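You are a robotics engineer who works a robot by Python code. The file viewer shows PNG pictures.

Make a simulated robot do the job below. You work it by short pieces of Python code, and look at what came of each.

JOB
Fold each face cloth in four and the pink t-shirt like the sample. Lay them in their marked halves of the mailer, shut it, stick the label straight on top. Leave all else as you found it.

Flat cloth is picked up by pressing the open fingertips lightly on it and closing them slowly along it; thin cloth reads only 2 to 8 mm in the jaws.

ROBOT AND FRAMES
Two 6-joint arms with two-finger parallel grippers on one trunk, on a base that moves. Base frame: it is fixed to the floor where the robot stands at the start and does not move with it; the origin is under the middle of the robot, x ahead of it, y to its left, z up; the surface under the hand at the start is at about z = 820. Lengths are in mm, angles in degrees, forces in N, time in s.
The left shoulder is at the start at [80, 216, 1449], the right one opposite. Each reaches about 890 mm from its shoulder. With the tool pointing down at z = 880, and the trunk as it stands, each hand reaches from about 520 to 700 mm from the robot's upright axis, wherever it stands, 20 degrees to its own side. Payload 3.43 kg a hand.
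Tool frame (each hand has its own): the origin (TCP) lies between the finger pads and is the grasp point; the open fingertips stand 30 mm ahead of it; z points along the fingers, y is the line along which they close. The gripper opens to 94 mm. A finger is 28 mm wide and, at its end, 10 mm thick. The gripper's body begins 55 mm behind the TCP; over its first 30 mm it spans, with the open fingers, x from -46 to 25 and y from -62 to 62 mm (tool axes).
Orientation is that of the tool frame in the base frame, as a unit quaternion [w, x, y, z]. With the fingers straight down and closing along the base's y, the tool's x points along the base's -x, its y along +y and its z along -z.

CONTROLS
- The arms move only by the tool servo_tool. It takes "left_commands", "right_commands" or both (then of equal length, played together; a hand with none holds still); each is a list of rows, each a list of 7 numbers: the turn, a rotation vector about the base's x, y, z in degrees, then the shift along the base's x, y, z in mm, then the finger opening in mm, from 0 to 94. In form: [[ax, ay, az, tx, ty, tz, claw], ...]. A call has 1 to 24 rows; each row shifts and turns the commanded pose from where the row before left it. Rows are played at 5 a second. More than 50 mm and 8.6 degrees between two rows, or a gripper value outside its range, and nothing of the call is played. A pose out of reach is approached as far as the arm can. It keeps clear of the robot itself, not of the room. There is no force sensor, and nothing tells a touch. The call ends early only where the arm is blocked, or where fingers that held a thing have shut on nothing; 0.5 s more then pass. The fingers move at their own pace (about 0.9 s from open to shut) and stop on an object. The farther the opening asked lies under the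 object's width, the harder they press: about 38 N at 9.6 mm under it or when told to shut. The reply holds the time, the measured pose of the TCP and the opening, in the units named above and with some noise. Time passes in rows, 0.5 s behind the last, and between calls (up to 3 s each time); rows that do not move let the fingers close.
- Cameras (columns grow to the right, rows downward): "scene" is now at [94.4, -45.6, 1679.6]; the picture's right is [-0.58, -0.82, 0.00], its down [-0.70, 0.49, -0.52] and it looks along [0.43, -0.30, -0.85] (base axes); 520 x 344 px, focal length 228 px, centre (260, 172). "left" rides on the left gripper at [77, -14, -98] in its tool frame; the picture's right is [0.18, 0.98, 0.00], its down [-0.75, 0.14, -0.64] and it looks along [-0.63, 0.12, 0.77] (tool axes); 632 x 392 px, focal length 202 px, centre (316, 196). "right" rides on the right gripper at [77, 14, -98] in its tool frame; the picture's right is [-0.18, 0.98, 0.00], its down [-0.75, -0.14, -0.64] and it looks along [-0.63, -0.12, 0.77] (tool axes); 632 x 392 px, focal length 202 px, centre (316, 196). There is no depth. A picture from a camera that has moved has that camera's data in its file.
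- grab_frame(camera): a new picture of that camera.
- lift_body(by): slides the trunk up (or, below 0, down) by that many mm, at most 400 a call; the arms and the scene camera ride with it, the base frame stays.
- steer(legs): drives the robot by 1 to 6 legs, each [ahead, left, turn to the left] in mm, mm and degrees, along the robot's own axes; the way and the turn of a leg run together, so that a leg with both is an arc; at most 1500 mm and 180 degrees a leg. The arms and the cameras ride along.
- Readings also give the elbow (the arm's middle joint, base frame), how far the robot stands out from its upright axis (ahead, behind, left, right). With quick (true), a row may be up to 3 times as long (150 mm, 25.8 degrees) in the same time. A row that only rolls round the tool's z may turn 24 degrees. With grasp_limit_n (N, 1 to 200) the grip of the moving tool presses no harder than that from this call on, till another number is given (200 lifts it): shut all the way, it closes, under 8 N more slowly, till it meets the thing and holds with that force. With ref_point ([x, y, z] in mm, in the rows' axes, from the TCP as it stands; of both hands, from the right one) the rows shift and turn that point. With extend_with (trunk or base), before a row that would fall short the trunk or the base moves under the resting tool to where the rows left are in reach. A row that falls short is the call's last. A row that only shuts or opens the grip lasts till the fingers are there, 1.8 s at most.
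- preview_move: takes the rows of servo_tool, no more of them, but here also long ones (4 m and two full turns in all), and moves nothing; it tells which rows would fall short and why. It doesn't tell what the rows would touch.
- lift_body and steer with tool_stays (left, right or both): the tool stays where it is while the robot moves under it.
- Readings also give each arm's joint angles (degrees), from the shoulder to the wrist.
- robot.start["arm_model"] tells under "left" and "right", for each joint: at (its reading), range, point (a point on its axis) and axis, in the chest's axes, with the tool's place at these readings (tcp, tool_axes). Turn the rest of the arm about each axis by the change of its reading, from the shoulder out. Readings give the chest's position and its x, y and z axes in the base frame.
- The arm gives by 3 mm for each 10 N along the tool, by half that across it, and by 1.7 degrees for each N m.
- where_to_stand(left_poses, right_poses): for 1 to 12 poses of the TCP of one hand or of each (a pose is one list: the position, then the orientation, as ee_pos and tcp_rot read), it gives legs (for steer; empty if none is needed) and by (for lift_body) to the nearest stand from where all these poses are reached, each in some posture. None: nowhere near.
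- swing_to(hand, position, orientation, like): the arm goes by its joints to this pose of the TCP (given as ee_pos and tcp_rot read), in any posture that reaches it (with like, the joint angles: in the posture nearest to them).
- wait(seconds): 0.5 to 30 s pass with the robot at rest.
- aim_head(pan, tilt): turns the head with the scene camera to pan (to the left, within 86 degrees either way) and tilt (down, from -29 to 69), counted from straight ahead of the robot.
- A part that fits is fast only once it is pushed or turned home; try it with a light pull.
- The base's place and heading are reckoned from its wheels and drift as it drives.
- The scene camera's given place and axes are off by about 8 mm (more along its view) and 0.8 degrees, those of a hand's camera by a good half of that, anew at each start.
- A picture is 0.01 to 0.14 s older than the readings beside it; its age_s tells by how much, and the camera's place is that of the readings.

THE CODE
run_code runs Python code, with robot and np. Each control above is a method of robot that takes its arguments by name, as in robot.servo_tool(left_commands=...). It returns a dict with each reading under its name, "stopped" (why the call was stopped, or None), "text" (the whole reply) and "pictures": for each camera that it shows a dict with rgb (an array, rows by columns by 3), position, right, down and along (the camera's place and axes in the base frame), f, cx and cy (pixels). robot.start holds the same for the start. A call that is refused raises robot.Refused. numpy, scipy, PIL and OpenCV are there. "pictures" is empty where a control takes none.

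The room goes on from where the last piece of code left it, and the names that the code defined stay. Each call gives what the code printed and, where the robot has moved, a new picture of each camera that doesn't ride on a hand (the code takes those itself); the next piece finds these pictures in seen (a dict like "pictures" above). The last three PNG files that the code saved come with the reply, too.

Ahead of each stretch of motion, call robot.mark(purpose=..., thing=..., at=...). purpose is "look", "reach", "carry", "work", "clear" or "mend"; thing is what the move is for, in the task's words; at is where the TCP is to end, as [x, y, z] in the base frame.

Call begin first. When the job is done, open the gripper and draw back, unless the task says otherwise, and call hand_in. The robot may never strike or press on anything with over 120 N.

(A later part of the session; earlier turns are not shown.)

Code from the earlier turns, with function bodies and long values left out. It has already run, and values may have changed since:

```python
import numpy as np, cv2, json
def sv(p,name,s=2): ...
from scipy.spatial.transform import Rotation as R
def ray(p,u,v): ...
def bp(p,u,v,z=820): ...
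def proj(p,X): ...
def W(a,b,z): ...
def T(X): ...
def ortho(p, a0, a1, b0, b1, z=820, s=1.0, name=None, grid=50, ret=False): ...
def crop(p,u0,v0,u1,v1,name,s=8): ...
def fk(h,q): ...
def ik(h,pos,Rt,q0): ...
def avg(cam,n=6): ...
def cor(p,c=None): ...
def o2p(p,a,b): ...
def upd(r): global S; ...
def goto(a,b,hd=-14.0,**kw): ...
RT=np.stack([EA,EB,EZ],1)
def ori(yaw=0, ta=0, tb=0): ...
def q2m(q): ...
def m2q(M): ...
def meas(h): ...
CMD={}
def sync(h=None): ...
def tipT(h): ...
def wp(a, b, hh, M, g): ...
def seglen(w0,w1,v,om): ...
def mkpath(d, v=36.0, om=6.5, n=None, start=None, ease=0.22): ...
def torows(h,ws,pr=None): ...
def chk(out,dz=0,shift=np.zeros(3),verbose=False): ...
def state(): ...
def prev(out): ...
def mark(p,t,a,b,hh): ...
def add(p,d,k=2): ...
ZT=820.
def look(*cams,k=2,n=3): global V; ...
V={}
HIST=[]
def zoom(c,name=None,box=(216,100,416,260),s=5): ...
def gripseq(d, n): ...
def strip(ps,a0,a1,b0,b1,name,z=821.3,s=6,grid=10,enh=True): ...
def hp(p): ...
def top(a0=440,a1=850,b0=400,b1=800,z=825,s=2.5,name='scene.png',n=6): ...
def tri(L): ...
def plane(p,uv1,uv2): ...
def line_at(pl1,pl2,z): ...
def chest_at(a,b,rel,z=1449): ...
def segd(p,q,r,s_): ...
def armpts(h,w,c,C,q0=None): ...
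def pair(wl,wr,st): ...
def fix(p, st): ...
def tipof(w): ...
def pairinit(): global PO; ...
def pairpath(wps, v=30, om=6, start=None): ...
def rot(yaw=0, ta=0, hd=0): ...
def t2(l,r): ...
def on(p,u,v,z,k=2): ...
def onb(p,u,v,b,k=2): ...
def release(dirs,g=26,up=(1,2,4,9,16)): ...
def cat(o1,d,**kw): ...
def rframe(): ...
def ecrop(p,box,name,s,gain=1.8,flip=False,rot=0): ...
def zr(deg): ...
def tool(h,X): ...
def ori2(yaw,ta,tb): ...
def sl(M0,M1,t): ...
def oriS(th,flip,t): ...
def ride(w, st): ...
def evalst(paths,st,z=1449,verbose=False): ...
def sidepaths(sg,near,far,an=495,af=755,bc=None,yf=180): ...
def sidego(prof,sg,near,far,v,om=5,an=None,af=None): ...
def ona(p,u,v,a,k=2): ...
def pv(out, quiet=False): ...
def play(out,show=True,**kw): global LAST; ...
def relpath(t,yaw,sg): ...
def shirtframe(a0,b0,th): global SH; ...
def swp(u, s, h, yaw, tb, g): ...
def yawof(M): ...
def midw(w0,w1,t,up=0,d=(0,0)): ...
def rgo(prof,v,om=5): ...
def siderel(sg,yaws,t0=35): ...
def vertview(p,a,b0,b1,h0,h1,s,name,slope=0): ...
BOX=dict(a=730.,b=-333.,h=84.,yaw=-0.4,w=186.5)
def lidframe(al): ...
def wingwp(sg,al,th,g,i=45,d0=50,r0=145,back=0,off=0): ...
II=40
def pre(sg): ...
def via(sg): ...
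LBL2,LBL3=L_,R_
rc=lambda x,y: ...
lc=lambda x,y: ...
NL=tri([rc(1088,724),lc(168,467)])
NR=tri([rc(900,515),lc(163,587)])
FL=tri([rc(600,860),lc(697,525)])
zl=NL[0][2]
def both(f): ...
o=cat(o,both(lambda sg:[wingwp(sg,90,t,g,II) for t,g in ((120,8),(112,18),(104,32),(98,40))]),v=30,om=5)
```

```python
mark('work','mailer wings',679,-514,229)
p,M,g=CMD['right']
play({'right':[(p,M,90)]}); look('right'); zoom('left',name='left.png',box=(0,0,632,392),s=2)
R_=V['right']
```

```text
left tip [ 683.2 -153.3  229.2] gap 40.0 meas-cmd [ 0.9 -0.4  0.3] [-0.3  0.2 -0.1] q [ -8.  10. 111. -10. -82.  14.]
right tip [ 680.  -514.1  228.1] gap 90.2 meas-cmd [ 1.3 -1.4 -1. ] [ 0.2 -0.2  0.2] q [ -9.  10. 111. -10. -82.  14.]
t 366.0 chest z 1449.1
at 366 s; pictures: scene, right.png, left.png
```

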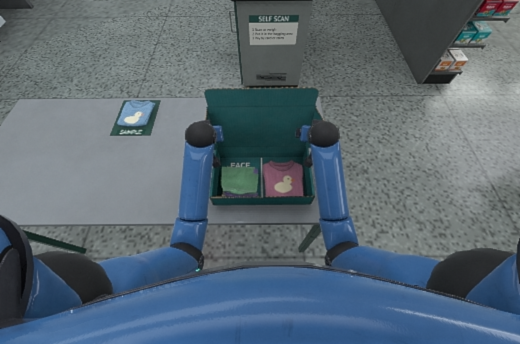

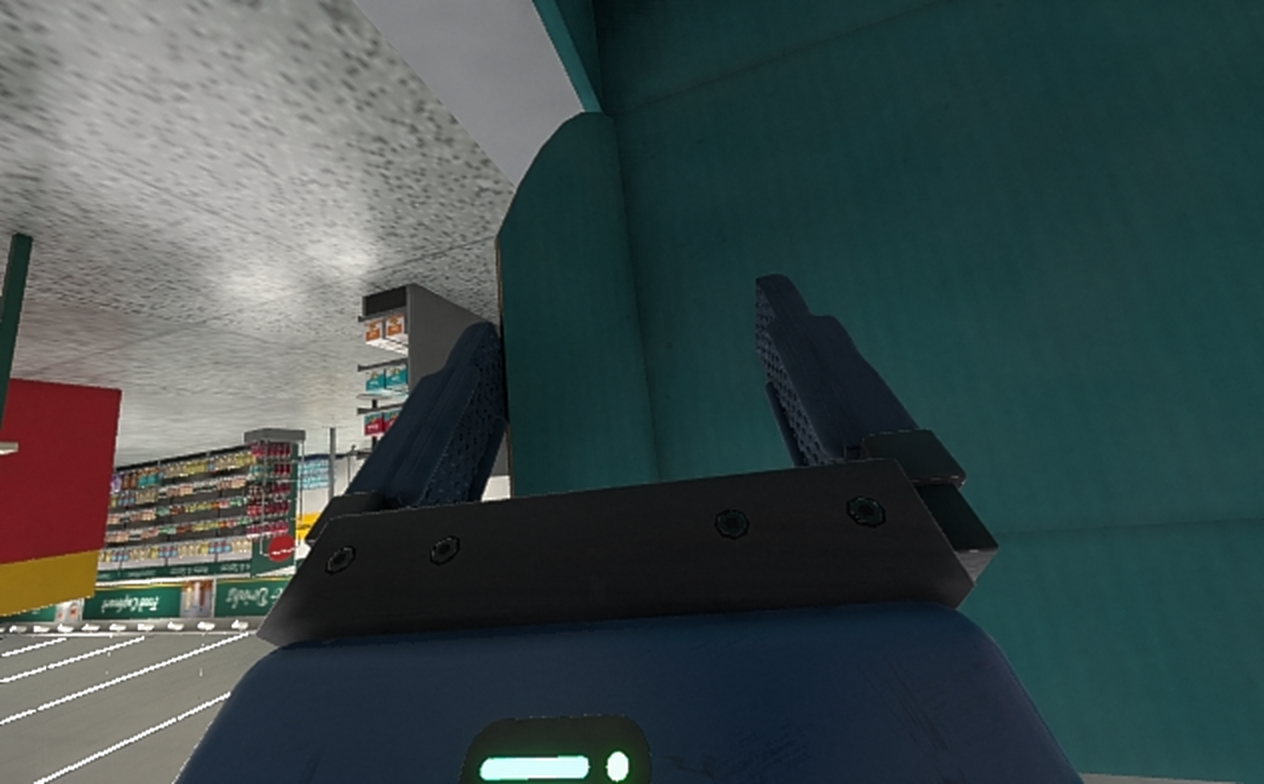

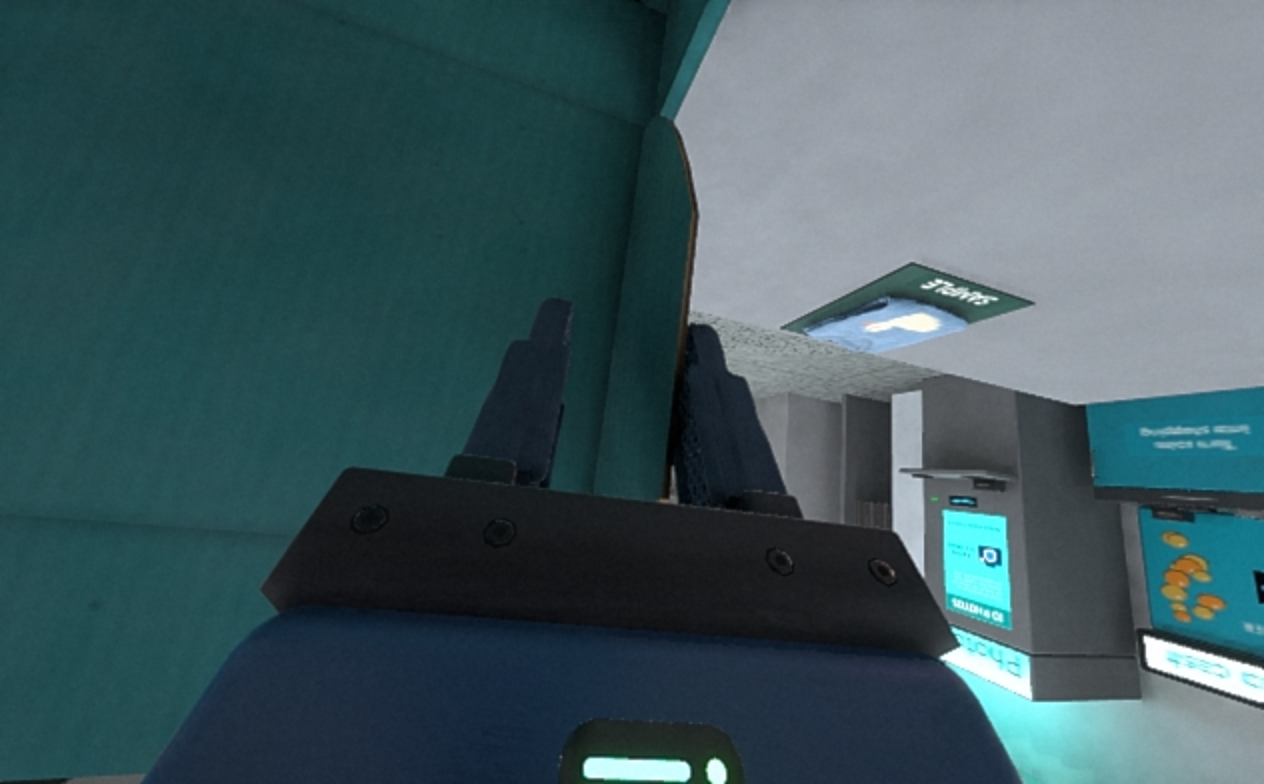

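```python
def Lw(al,g=0,th=102,**k): return wingwp(1,al,th,g,40,d0=58,r0=152,**k)
def Rw(al,g=7,th=102,**k):
    f=(90-al)/55; return wingwp(-1,al,th,g,34-16*f,d0=52,r0=155+15*f,**k)
o1=mkpath({'left':[Lw(90,12,100),Lw(90,0)],'right':[Rw(90,20,100),Rw(90,7)]},v=[2.6,1.3],om=1.5,n=8)
o2=mkpath({'left':[Lw(al) for al in range(85,34,-5)],'right':[Rw(al) for al in range(85,34,-5)]},v=20,om=3.3,start={h:o1[h][-1] for h in o1})
oo={h:o1[h]+o2[h] for h in o1}
chk(oo,verbose=True); r=pv(oo)
```

```text
left rows 28 err 0.0 [] min [ -19.  -20.   82. -134.  -85.   14.] max [ -8.  10. 118. -10. -26. 149.] step [ 1.  3.  5. 14.  5. 15.]
[[  -8.    9.  112.  -10.  -82.   14.    0.]
 [  -8.    9.  112.  -11.  -83.   14.    0.]
 [  -8.    9.  113.  -11.  -83.   15.    0.]
 [  -9.    9.  113.  -12.  -84.   15.    0.]
 [  -9.    9.  113.  -12.  -84.   16.    0.]
 [  -9.    9.  113.  -13.  -84.   17.    0.]
 [ -10.    9.  113.  -14.  -84.   18.    0.]
 [ -10.   10.  113.  -14.  -85.   19.    0.]
 [ -10.    8.  114.  -15.  -83.   19.    0.]
 [ -11.    5.  115.  -15.  -79.   20.    0.]
 [ -11.    2.  117.  -16.  -75.   22.    0.]
 [ -12.   -1.  118.  -18.  -70.   24.    0.]
 [ -12.   -4.  118.  -19.  -65.   26.    0.]
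 [ -13.   -7.  118.  -21.  -60.   28.    0.]
 [ -14.   -9.  118.  -24.  -55.   31.    0.]
 [ -14.  -12.  117.  -27.  -50.   34.    0.]
 [ -15.  -14.  116.  -31.  -44.   39.    0.]
 [ -15.  -16.  115.  -36.  -40.   45.    0.]
 [ -16.  -17.  113.  -42.  -35.   52.    0.]
 [ -17.  -18.  111.  -50.  -31.   61.    0.]
 [ -17.  -19.  108.  -61.  -28.   72.    0.]
 [ -18.  -20.  105.  -74.  -26.   85.    0.]
 [ -18.  -20.  102.  -88.  -26.  100.    0.]
 [ -18.  -20.   98. -102.  -27.  114.    0.]
 [ -19.  -19.   94. -114.  -29.  127.    0.]
 [ -19.  -18.   89. -123.  -33.  137.    0.]
 [ -19.  -17.   85. -131.  -37.  145.    0.]
 [ -19.  -17.   82. -134.  -39.  149.    0.]]
right rows 28 err 0.0 [] min [-17. -24. 107. -60. -92.  15.] max [ -9.  14. 121. -11. -23.  75.] step [0. 3. 2. 9. 4. 9.]
[[ -9.  10. 111. -11. -83.  15.   0.]
 [ -9.  11. 111. -11. -85.  15.   0.]
 [ -9.  12. 111. -11. -87.  15.   0.]
 [ -9.  13. 111. -11. -89.  15.   0.]
 [ -9.  14. 110. -11. -91.  16.   0.]
 [ -9.  14. 110. -11. -92.  16.   0.]
 [-10.  14. 110. -12. -92.  18.   0.]
 [-10.  14. 109. -12. -92.  18.   0.]
 [-10.  13. 111. -12. -91.  18.   0.]
 [-10.  11. 113. -12. -89.  19.   0.]
 [-11.   8. 115. -13. -86.  20.   0.]
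 [-11.   6. 116. -13. -83.  21.   0.]
 [-11.   3. 118. -14. -80.  21.   0.]
 [-12.   0. 119. -14. -76.  22.   0.]
 [-12.  -2. 120. -15. -73.  24.   0.]
 [-12.  -5. 121. -16. -69.  25.   0.]
 [-13.  -7. 121. -17. -65.  26.   0.]
 [-13. -10. 121. -18. -61.  28.   0.]
 [-14. -12. 121. -19. -56.  30.   0.]
 [-14. -14. 120. -21. -52.  32.   0.]
 [-14. -16. 119. -23. -48.  35.   0.]
 [-15. -18. 118. -26. -43.  38.   0.]
 [-15. -20. 117. -30. -39.  42.   0.]
 [-16. -21. 115. -34. -35.  47.   0.]
 [-16. -22. 113. -39. -31.  53.   0.]
 [-17. -23. 111. -47. -27.  61.   0.]
 [-17. -23. 108. -55. -24.  70.   0.]
 [-17. -24. 107. -60. -23.  75.   0.]]
PV: every row is in reach
at 366 s; pictures: scene
```

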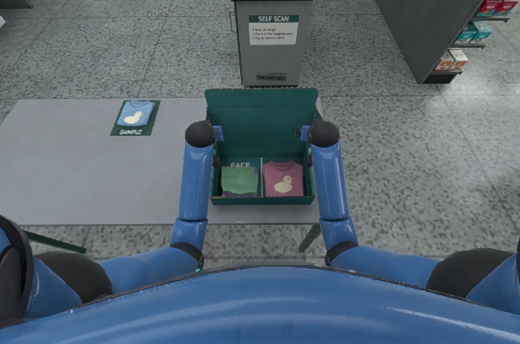

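```python
L_=V['left'];R_=V['right']
hl=on(L_,663,118,905); hr=on(R_,596,110,905); print(hl,hr)
print('back floor',on(L_,667,14,823), 'crease line',onb(L_,596,495,-146),onb(R_,659,478,-520))
BOX.update(a=732.0)
mark('work','mailer lid',570,-160,125)
o1=mkpath({'left':[Lw(90,12,100),Lw(90,0)],'right':[Rw(90,20,100),Rw(90,7)]},v=[2.6,1.3],om=1.5,n=8)
if play(o1,grasp_limit_n=20):
    o2=mkpath({'left':[Lw(al) for al in range(85,59,-5)],'right':[Rw(al) for al in range(85,59,-5)]},v=20,om=3.6)
    play(o2); look('scene','left','right')
```

```text
[ 724.  -139.7  905. ] [ 724.7 -528.6  905. ]
back floor [ 732.8 -143.5  823. ] crease line [ 731.6 -146.   287. ] [ 727.1 -520.   281.9]
left tip [ 677.6 -158.5  235.3] gap 6.5 meas-cmd [ 0.6 -0.7 -0.6] [0.  0.2 0.1] q [-10.  10. 112. -14. -85.  19.]
right tip [ 680.4 -510.5  237.9] gap 46.2 meas-cmd [ 1.  -1.5 -1.2] [-0.  -0.2 -0.1] q [-10.  15. 109. -12. -91.  18.]
t 368.1 chest z 1449.1
left tip [ 608.4 -158.5  190.9] gap 6.5 meas-cmd [-0.4 -1.3  3.5] [-0.3 -0.4 -0.2] q [-16. -17. 113. -41. -35.  50.]
right tip [ 604.7 -509.5  199.6] gap 6.8 meas-cmd [ 0.3 -1.4 -0.2] [ 0.1  0.1 -0. ] q [-13. -11. 120. -19. -57.  29.]
t 370.6 chest z 1449.2
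at 371 s; pictures: scene, scene.png, left.png, right.png
```

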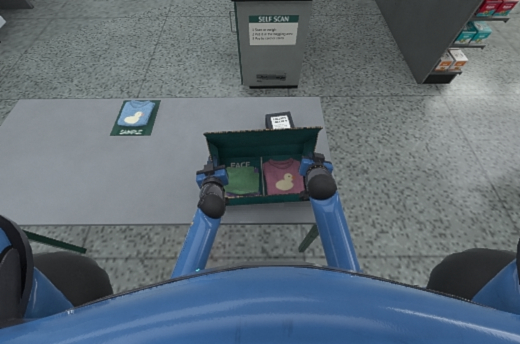

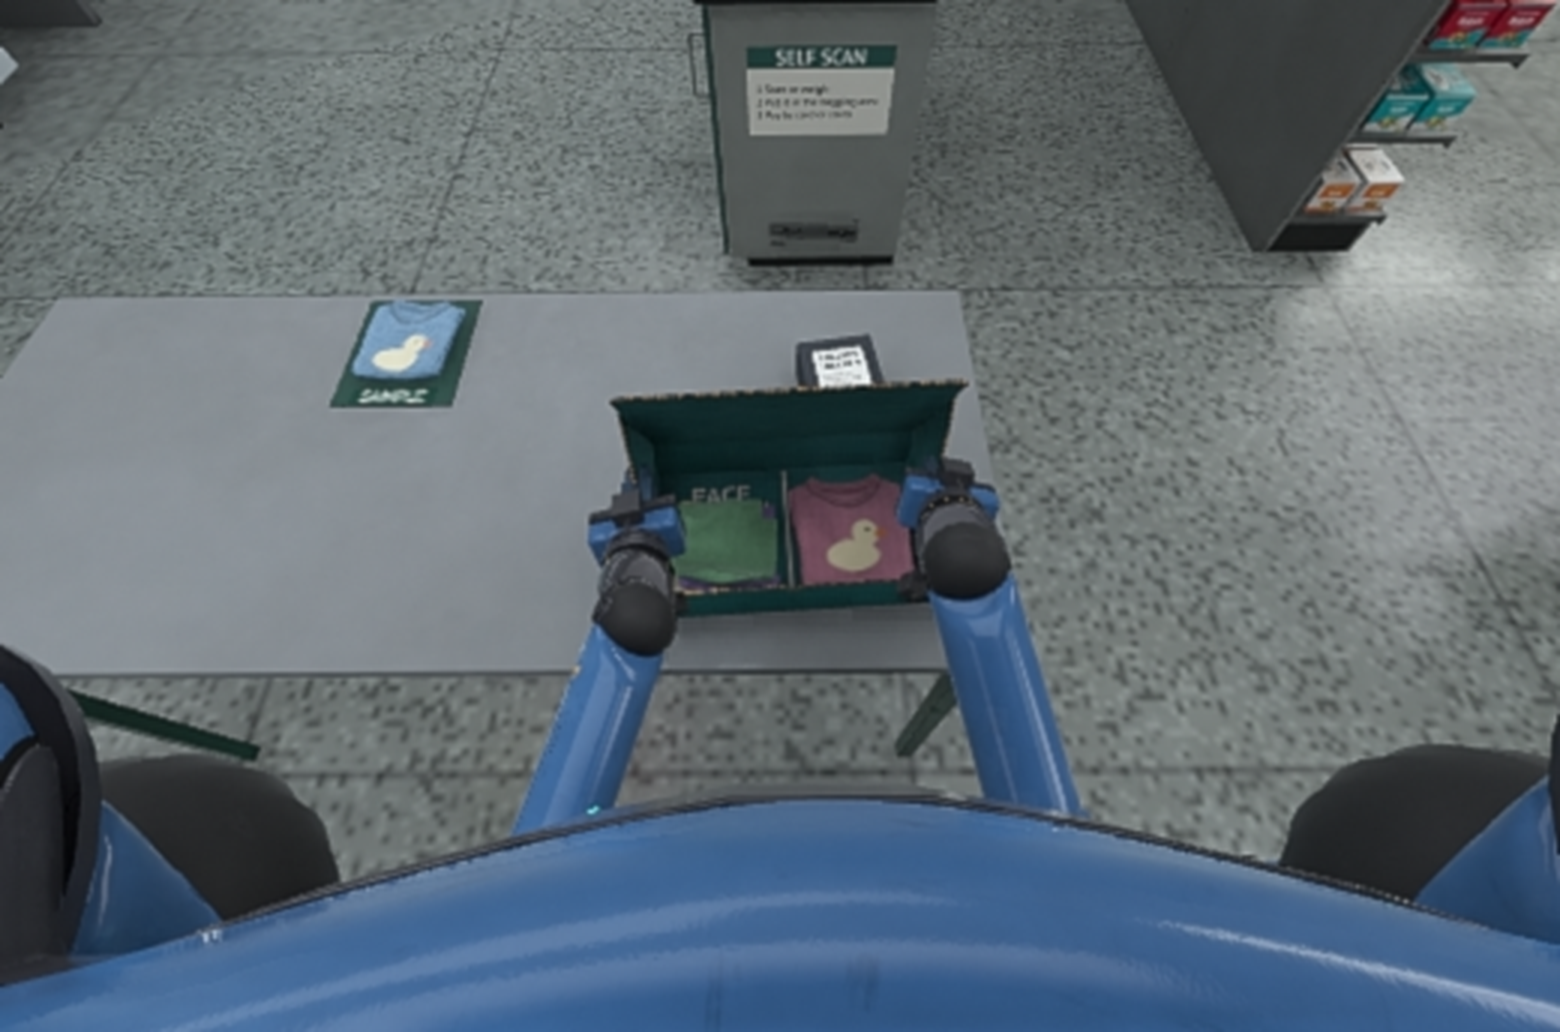

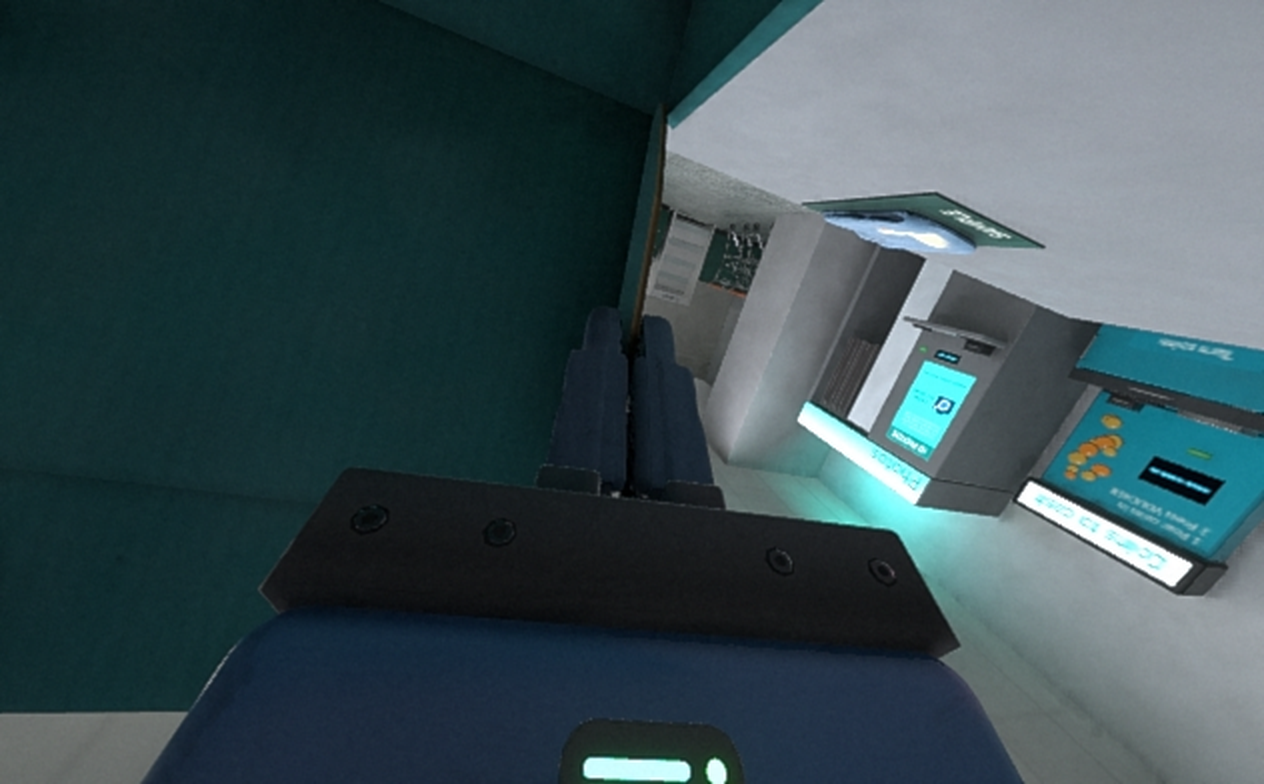

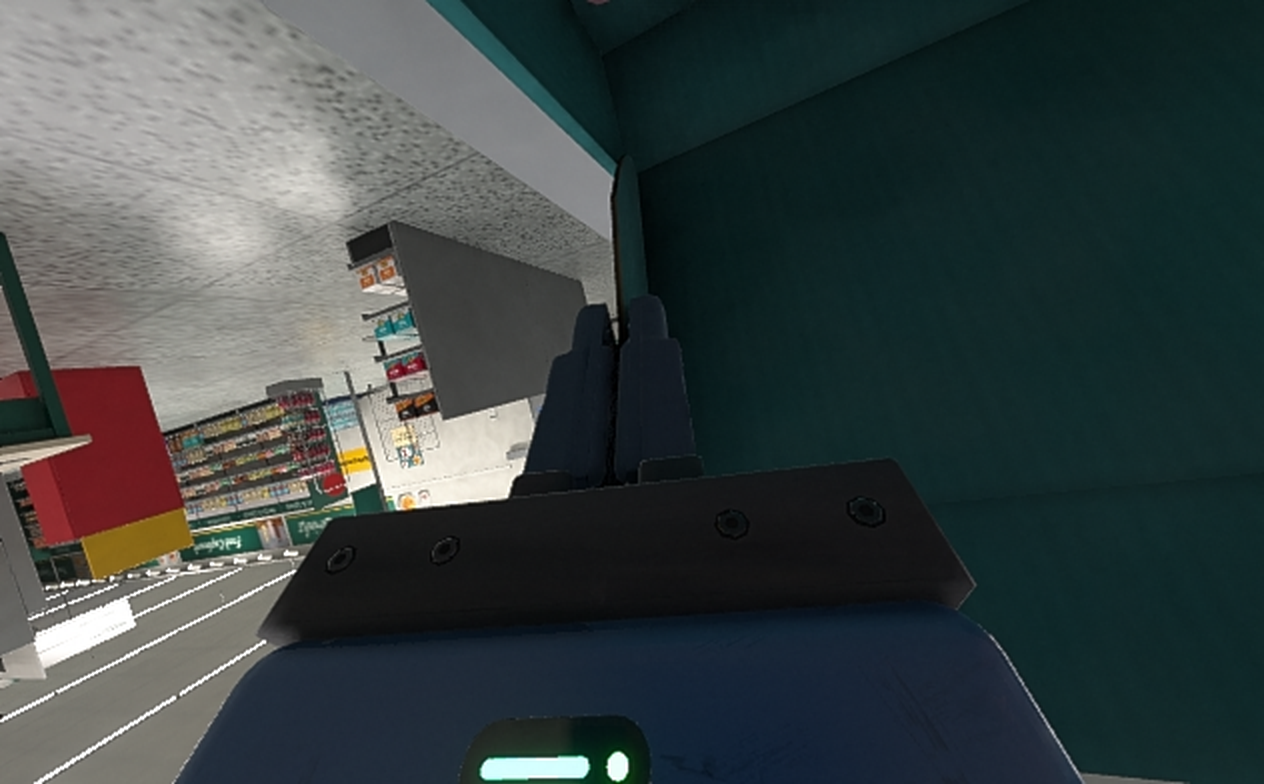

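```python
L_=V['left'];R_=V['right'];V['scene']=avg('scene',10); Sc=V['scene']; HIST.append(Sc); crop(Sc,190,105,340,220,'scene.png',9)
print('L wall back top',on(L_,670,127,905),on(L_,800,18,905),'R wall',on(R_,612,172,905),on(R_,440,10,905))
print('L hinge line',on(L_,655,115,903),on(L_,400,8,903),'R hinge line',on(R_,640,172,903),on(R_,1000,12,903))
zoom('right',box=(260,60,370,200),s=8); zoom('left',box=(270,40,380,200),s=7)
```

```text
L wall back top [ 733.5 -133.5  905. ] [ 600.3 -137.3  905. ] R wall [ 729.7 -530.8  905. ] [ 586.4 -538.8  905. ]
L hinge line [ 731.6 -144.3  903. ] [ 736.9 -277.8  903. ] R hinge line [ 749.3 -516.3  903. ] [ 739.  -316.2  903. ]
at 371 s; pictures: scene.png, right.png, left.png
```

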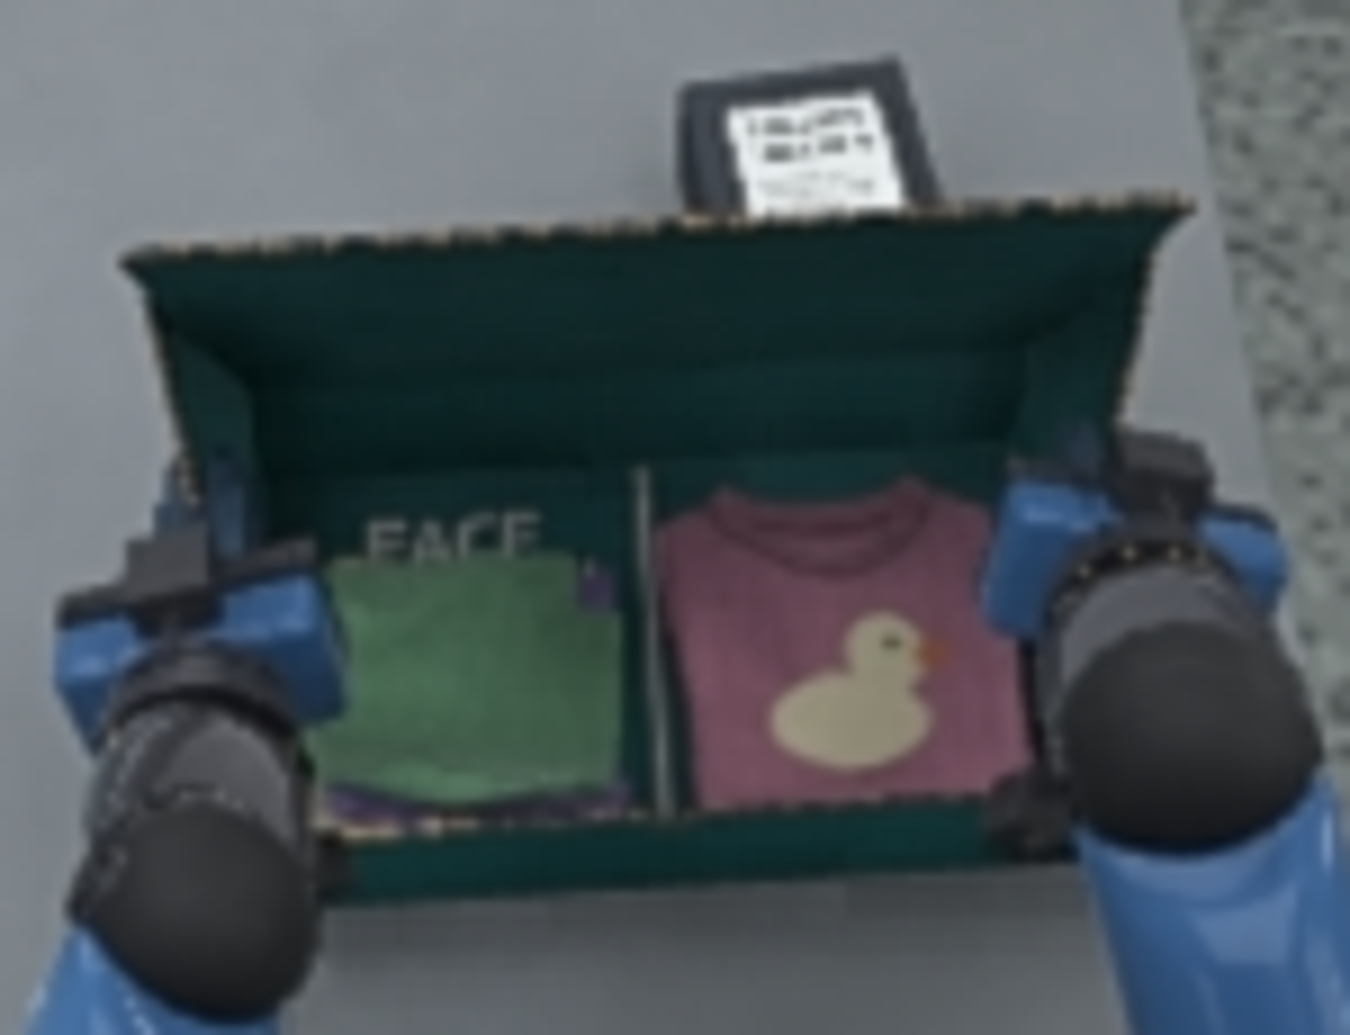

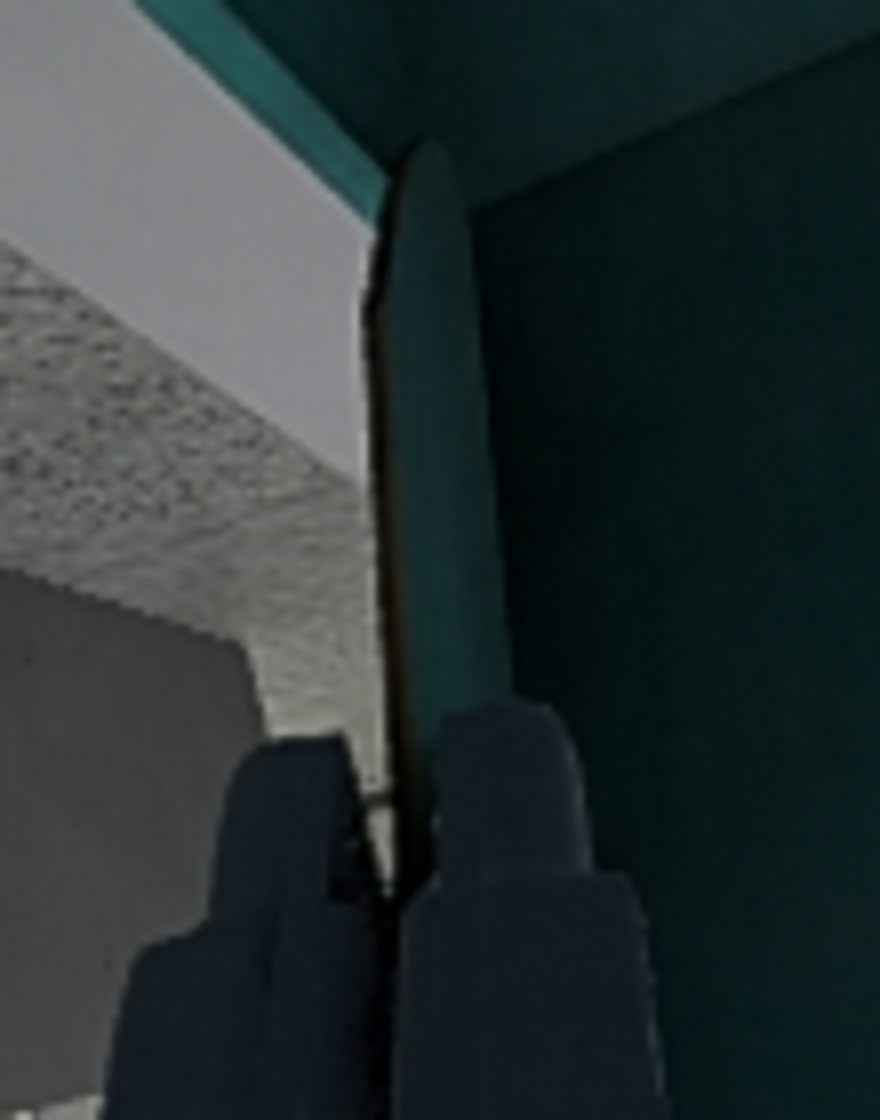

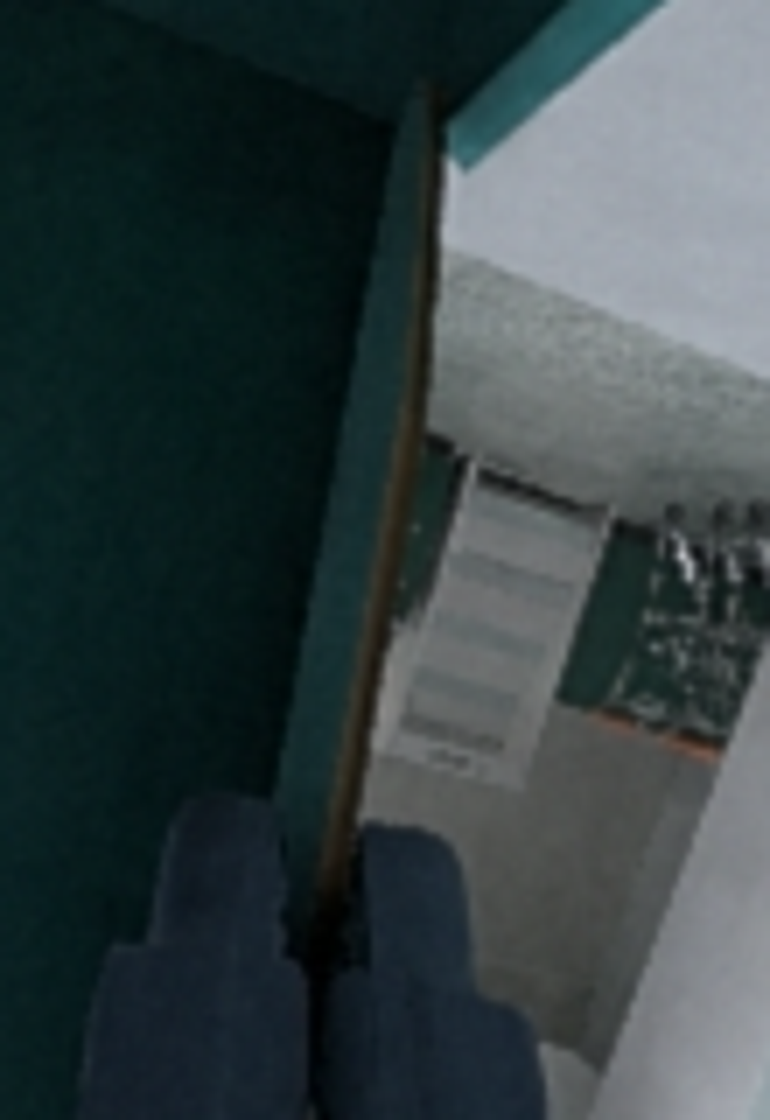

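```python
BOX.update(a=740.3,b=-331.6,yaw=2.7)
def lidang(p,u,v,rad,n0=0):
    q=cor(p); d=T(ray(q,u,v)); P0=T(q['position'])-[0,0,ZT]; O,r,n,y=lidframe(0); ts=np.linspace(50,1500,2900)
    X=P0+ts[:,None]*d-O; e=np.hypot(X@r,X@n)-np.hypot(rad,n0); k=np.where(np.diff(np.sign(e)))[0]
    return [(round(np.degrees(np.arctan2(-X[j]@n,X[j]@r)+np.arctan2(n0,rad)),1),round(X[j]@y)) for j in k]
print(lidang(Sc,190+200/9,105+252/9,305),lidang(Sc,190+1100/9,105+205/9,305))
print('crease',lidang(L_,0,470/2,229),lidang(L_,300/2,498/2,229),lidang(R_,940/2,502/2,229),lidang(R_,1260/2,474/2,229))
def inlid(h,al):
    O,r,n,y=lidframe(al); p,M,g=meas(h); X=T(p+30*M[:,2])-[0,0,ZT]-O; Z=RT.T@M
    B=np.stack([r,n,y]); return (B@X).round(1),(B@Z[:,2]).round(3),(B@Z[:,1]).round(3)
for h in CMD: print(h,inlid(h,60))
for x,y in ((330,835),(980,797)): print('front top',on(Sc,190+x/9,105+y/9,905,1))
for x,y in ((330,905),(980,865)): print('front floor',on(Sc,190+x/9,105+y/9,820,1))
```

```text
[(np.float64(61.8), 152), (np.float64(-141.4), 255)] [(np.float64(61.6), -145), (np.float64(-141.1), -300)]
crease [] [(np.float64(44.4), 98), (np.float64(58.3), 77)] [] []
left (array([154.4,  53.6, 179.1]), array([-0.765, -0.64 ,  0.075]), array([-0.035,  0.158,  0.987]))
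right (array([ 172. ,   66.7, -171.4]), array([-0.902, -0.41 , -0.135]), array([-0.028, -0.257,  0.966]))
front top [ 497.  -197.9  905. ]
front top [ 508.9 -471.2  905. ]
front floor [ 498.9 -186.2  820. ]
front floor [ 512.7 -483.4  820. ]
at 371 s; pictures: none, as the robot has not moved
```

```python
def turn(w,dal,g=None,sh=None):
    # turn a pose about the lid's hinge by dal (negative: down)
    O,r,n,y=lidframe(0); Rm=RT@R.from_rotvec(np.radians(dal)*y).as_matrix()@RT.T; Ob=RT@(O+[0,0,ZT])
    p=w[0] if sh is None else w[0]+RT@sh
    return (Ob+Rm@(p-Ob),Rm@w[1],w[2] if g is None else g)
l0=(CMD['left'][0]+np.array([0,0,2.5]),CMD['left'][1],0); r0=CMD['right']
O,r,n,y=lidframe(61)
N=10; dals=np.linspace(0,-27,N+1)[1:]
o={'left':[turn(l0,d) for d in dals],'right':[turn(r0,d,13,-n*min(1,(k+1)/4)*11) for k,d in enumerate(dals)]}
print((T(tipof(o['left'][-1]))-[0,0,ZT]).round(),(T(tipof(o['right'][-1]))-[0,0,ZT]).round())
if chk(o) and 'every row is in reach' in pv(o):
    play(o); look('scene','left','right')
```

```text
[ 574. -159.  122.] [ 574. -510.  131.]
left rows 10 err 0.0 [] min [ -20.  -20.   79. -137.  -43.   57.] max [-16. -15. 111. -48. -26. 150.] step [ 1.  1.  5. 13.  5. 13.]
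right rows 10 err 0.0 [] min [ -17.  -21.   97. -102.  -52.   32.] max [-14. -13. 119. -21. -21. 118.] step [ 1.  2.  4. 16.  5. 17.]
PV: every row is in reach
left tip [ 574.4 -159.6  122.7] gap 6.5 meas-cmd [ 0.2 -0.8  0.3] [ 0.1 -0.1 -0.3] q [ -20.  -16.   79. -137.  -42.  151.]
right tip [ 574.7 -510.8  130. ] gap 12.7 meas-cmd [ 1.  -1.1 -1. ] [-0.   0.  -0.3] q [ -17.  -20.   96. -102.  -22.  118.]
t 373.2 chest z 1449.1
at 373 s; pictures: scene, scene.png, left.png, right.png
```

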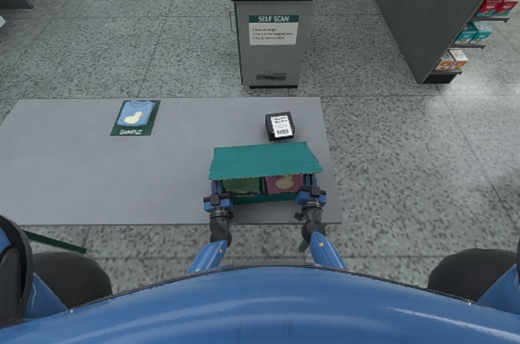

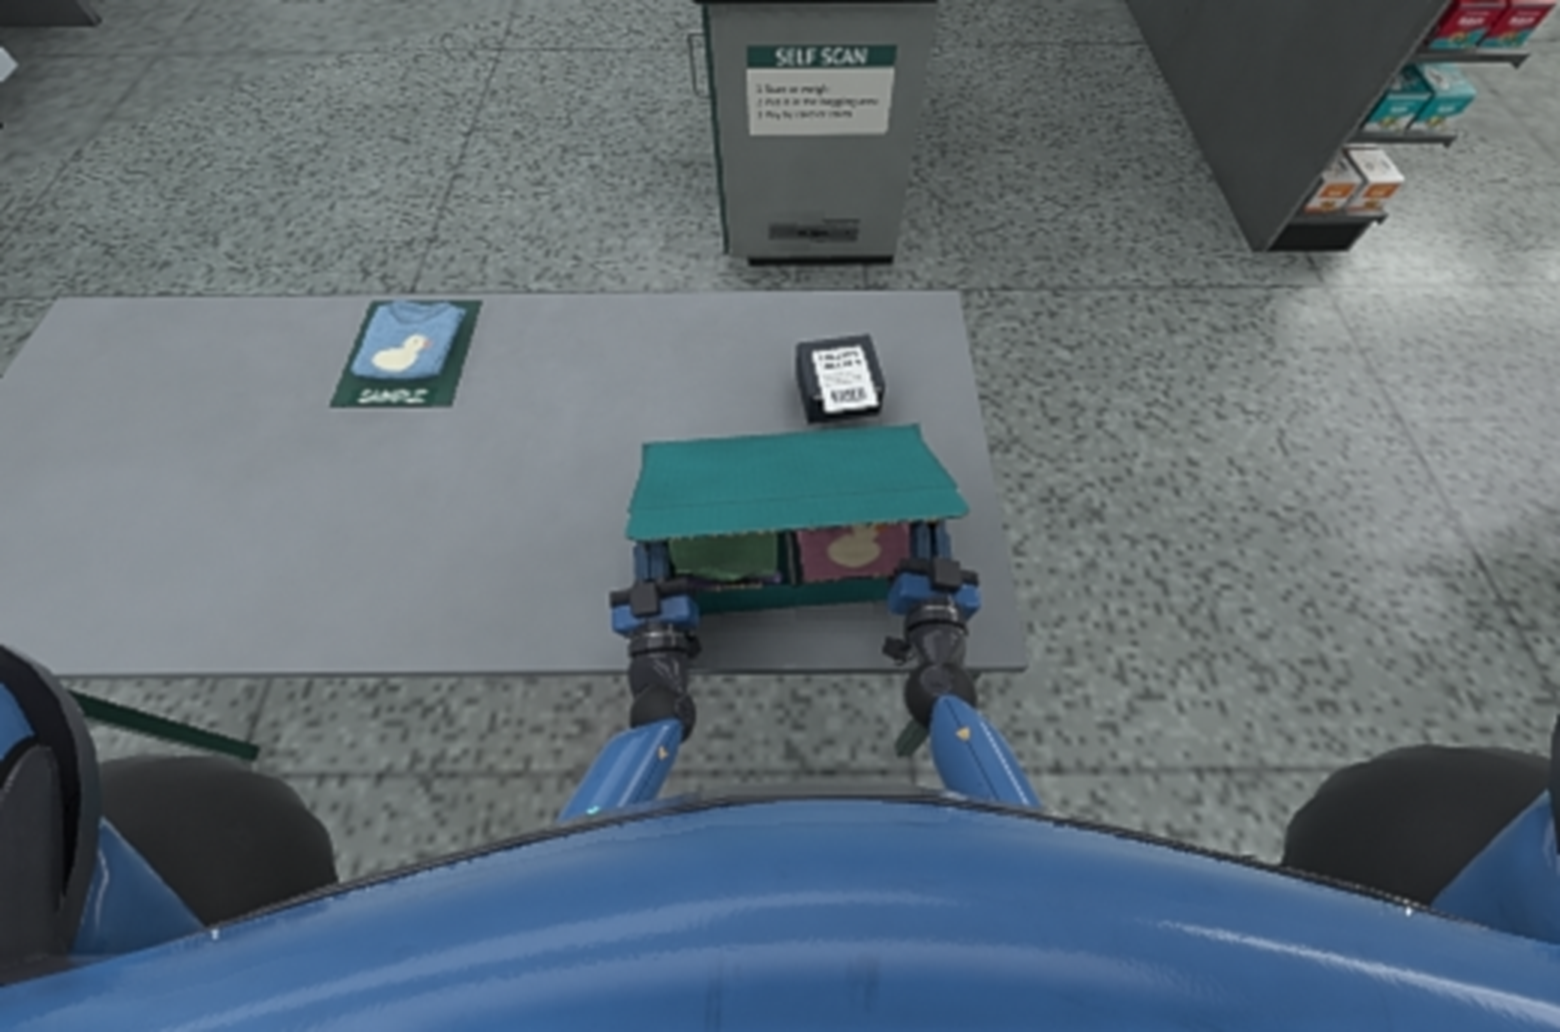

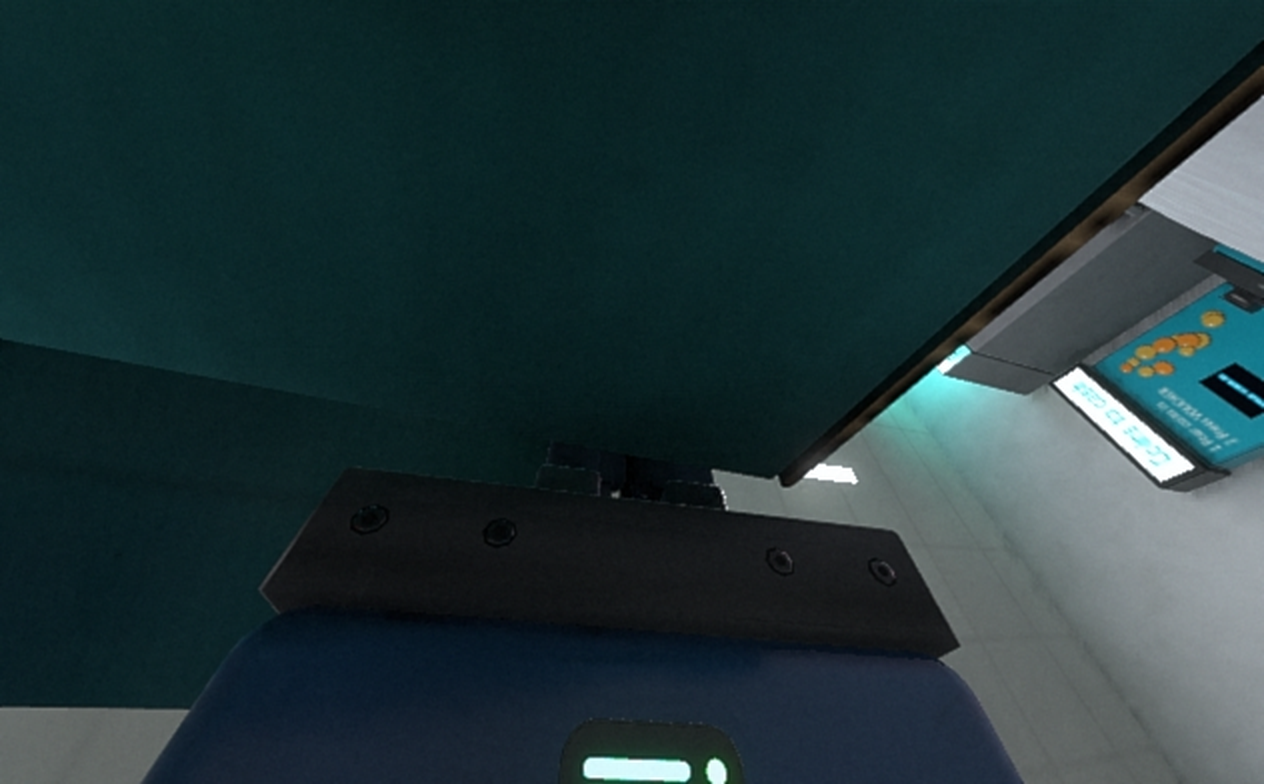

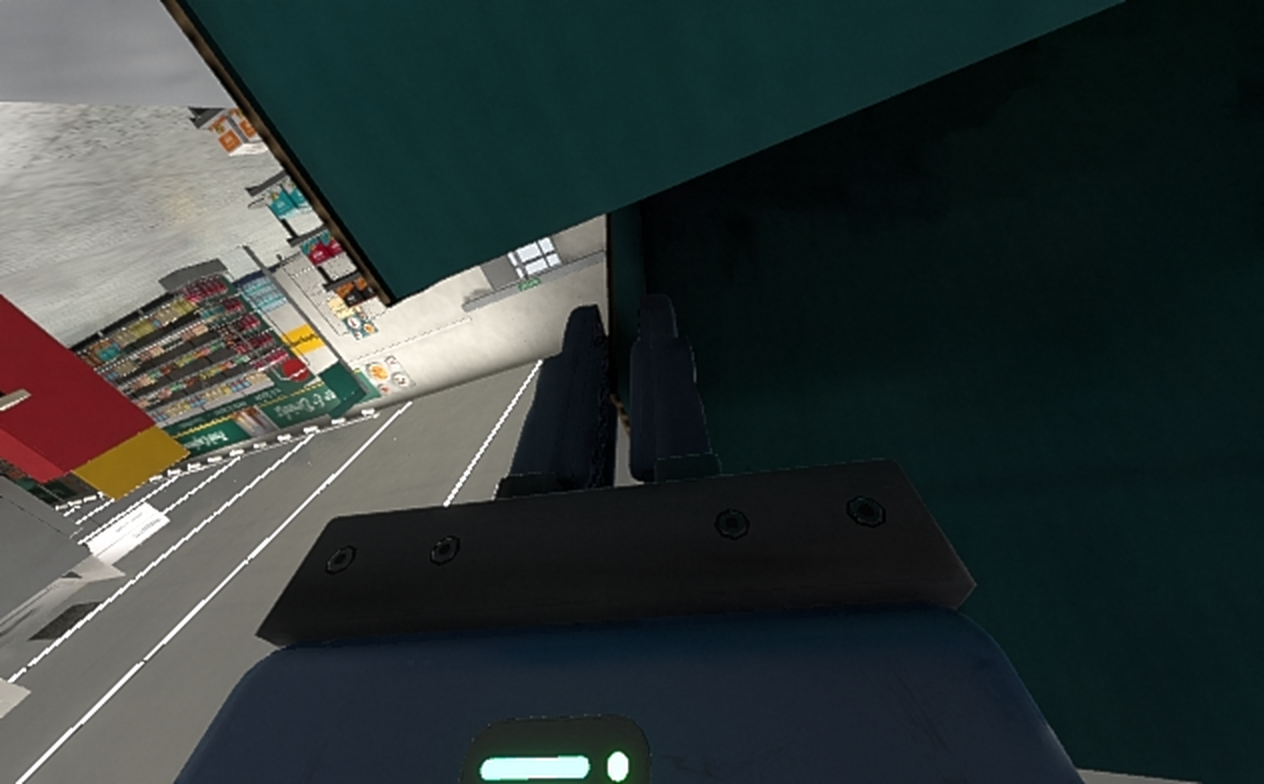

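```python
V['scene']=avg('scene',10); Sc=V['scene']; HIST.append(Sc); crop(Sc,190,125,340,230,'scene.png',9)
print('hinge',on(Sc,643/3,443/3,906,1),on(Sc,918/3,425/3,906,1))
print('tip',lidang(Sc,660/3,539/3,305),lidang(Sc,930/3,519/3,305),'crease',lidang(Sc,700/3,507/3,229),lidang(Sc,900/3,492/3,229))
for al in (33,35):
    print(al,inlid('left',al),inlid('right',al))
```

```text
hinge [ 728.8 -132.4  906. ] [ 751.7 -525.6  906. ]
tip [(np.float64(34.9), 142), (np.float64(-91.1), 225)] [(np.float64(35.7), -137), (np.float64(-92.6), -270)] crease [(np.float64(34.6), 105), (np.float64(-95.7), 144)] [(np.float64(35.6), -121), (np.float64(-97.2), -205)]
33 (array([153.3,  53.4, 179.6]), array([-0.768, -0.636,  0.075]), array([-0.033,  0.155,  0.987])) (array([ 170.9,   56.1, -171.2]), array([-0.901, -0.411, -0.141]), array([-0.033, -0.259,  0.965]))
35 (array([151.3,  58.8, 179.6]), array([-0.745, -0.663,  0.075]), array([-0.038,  0.154,  0.987])) (array([ 168.8,   62. , -171.2]), array([-0.886, -0.442, -0.141]), array([-0.024, -0.26 ,  0.965]))
at 373 s; pictures: scene.png
```

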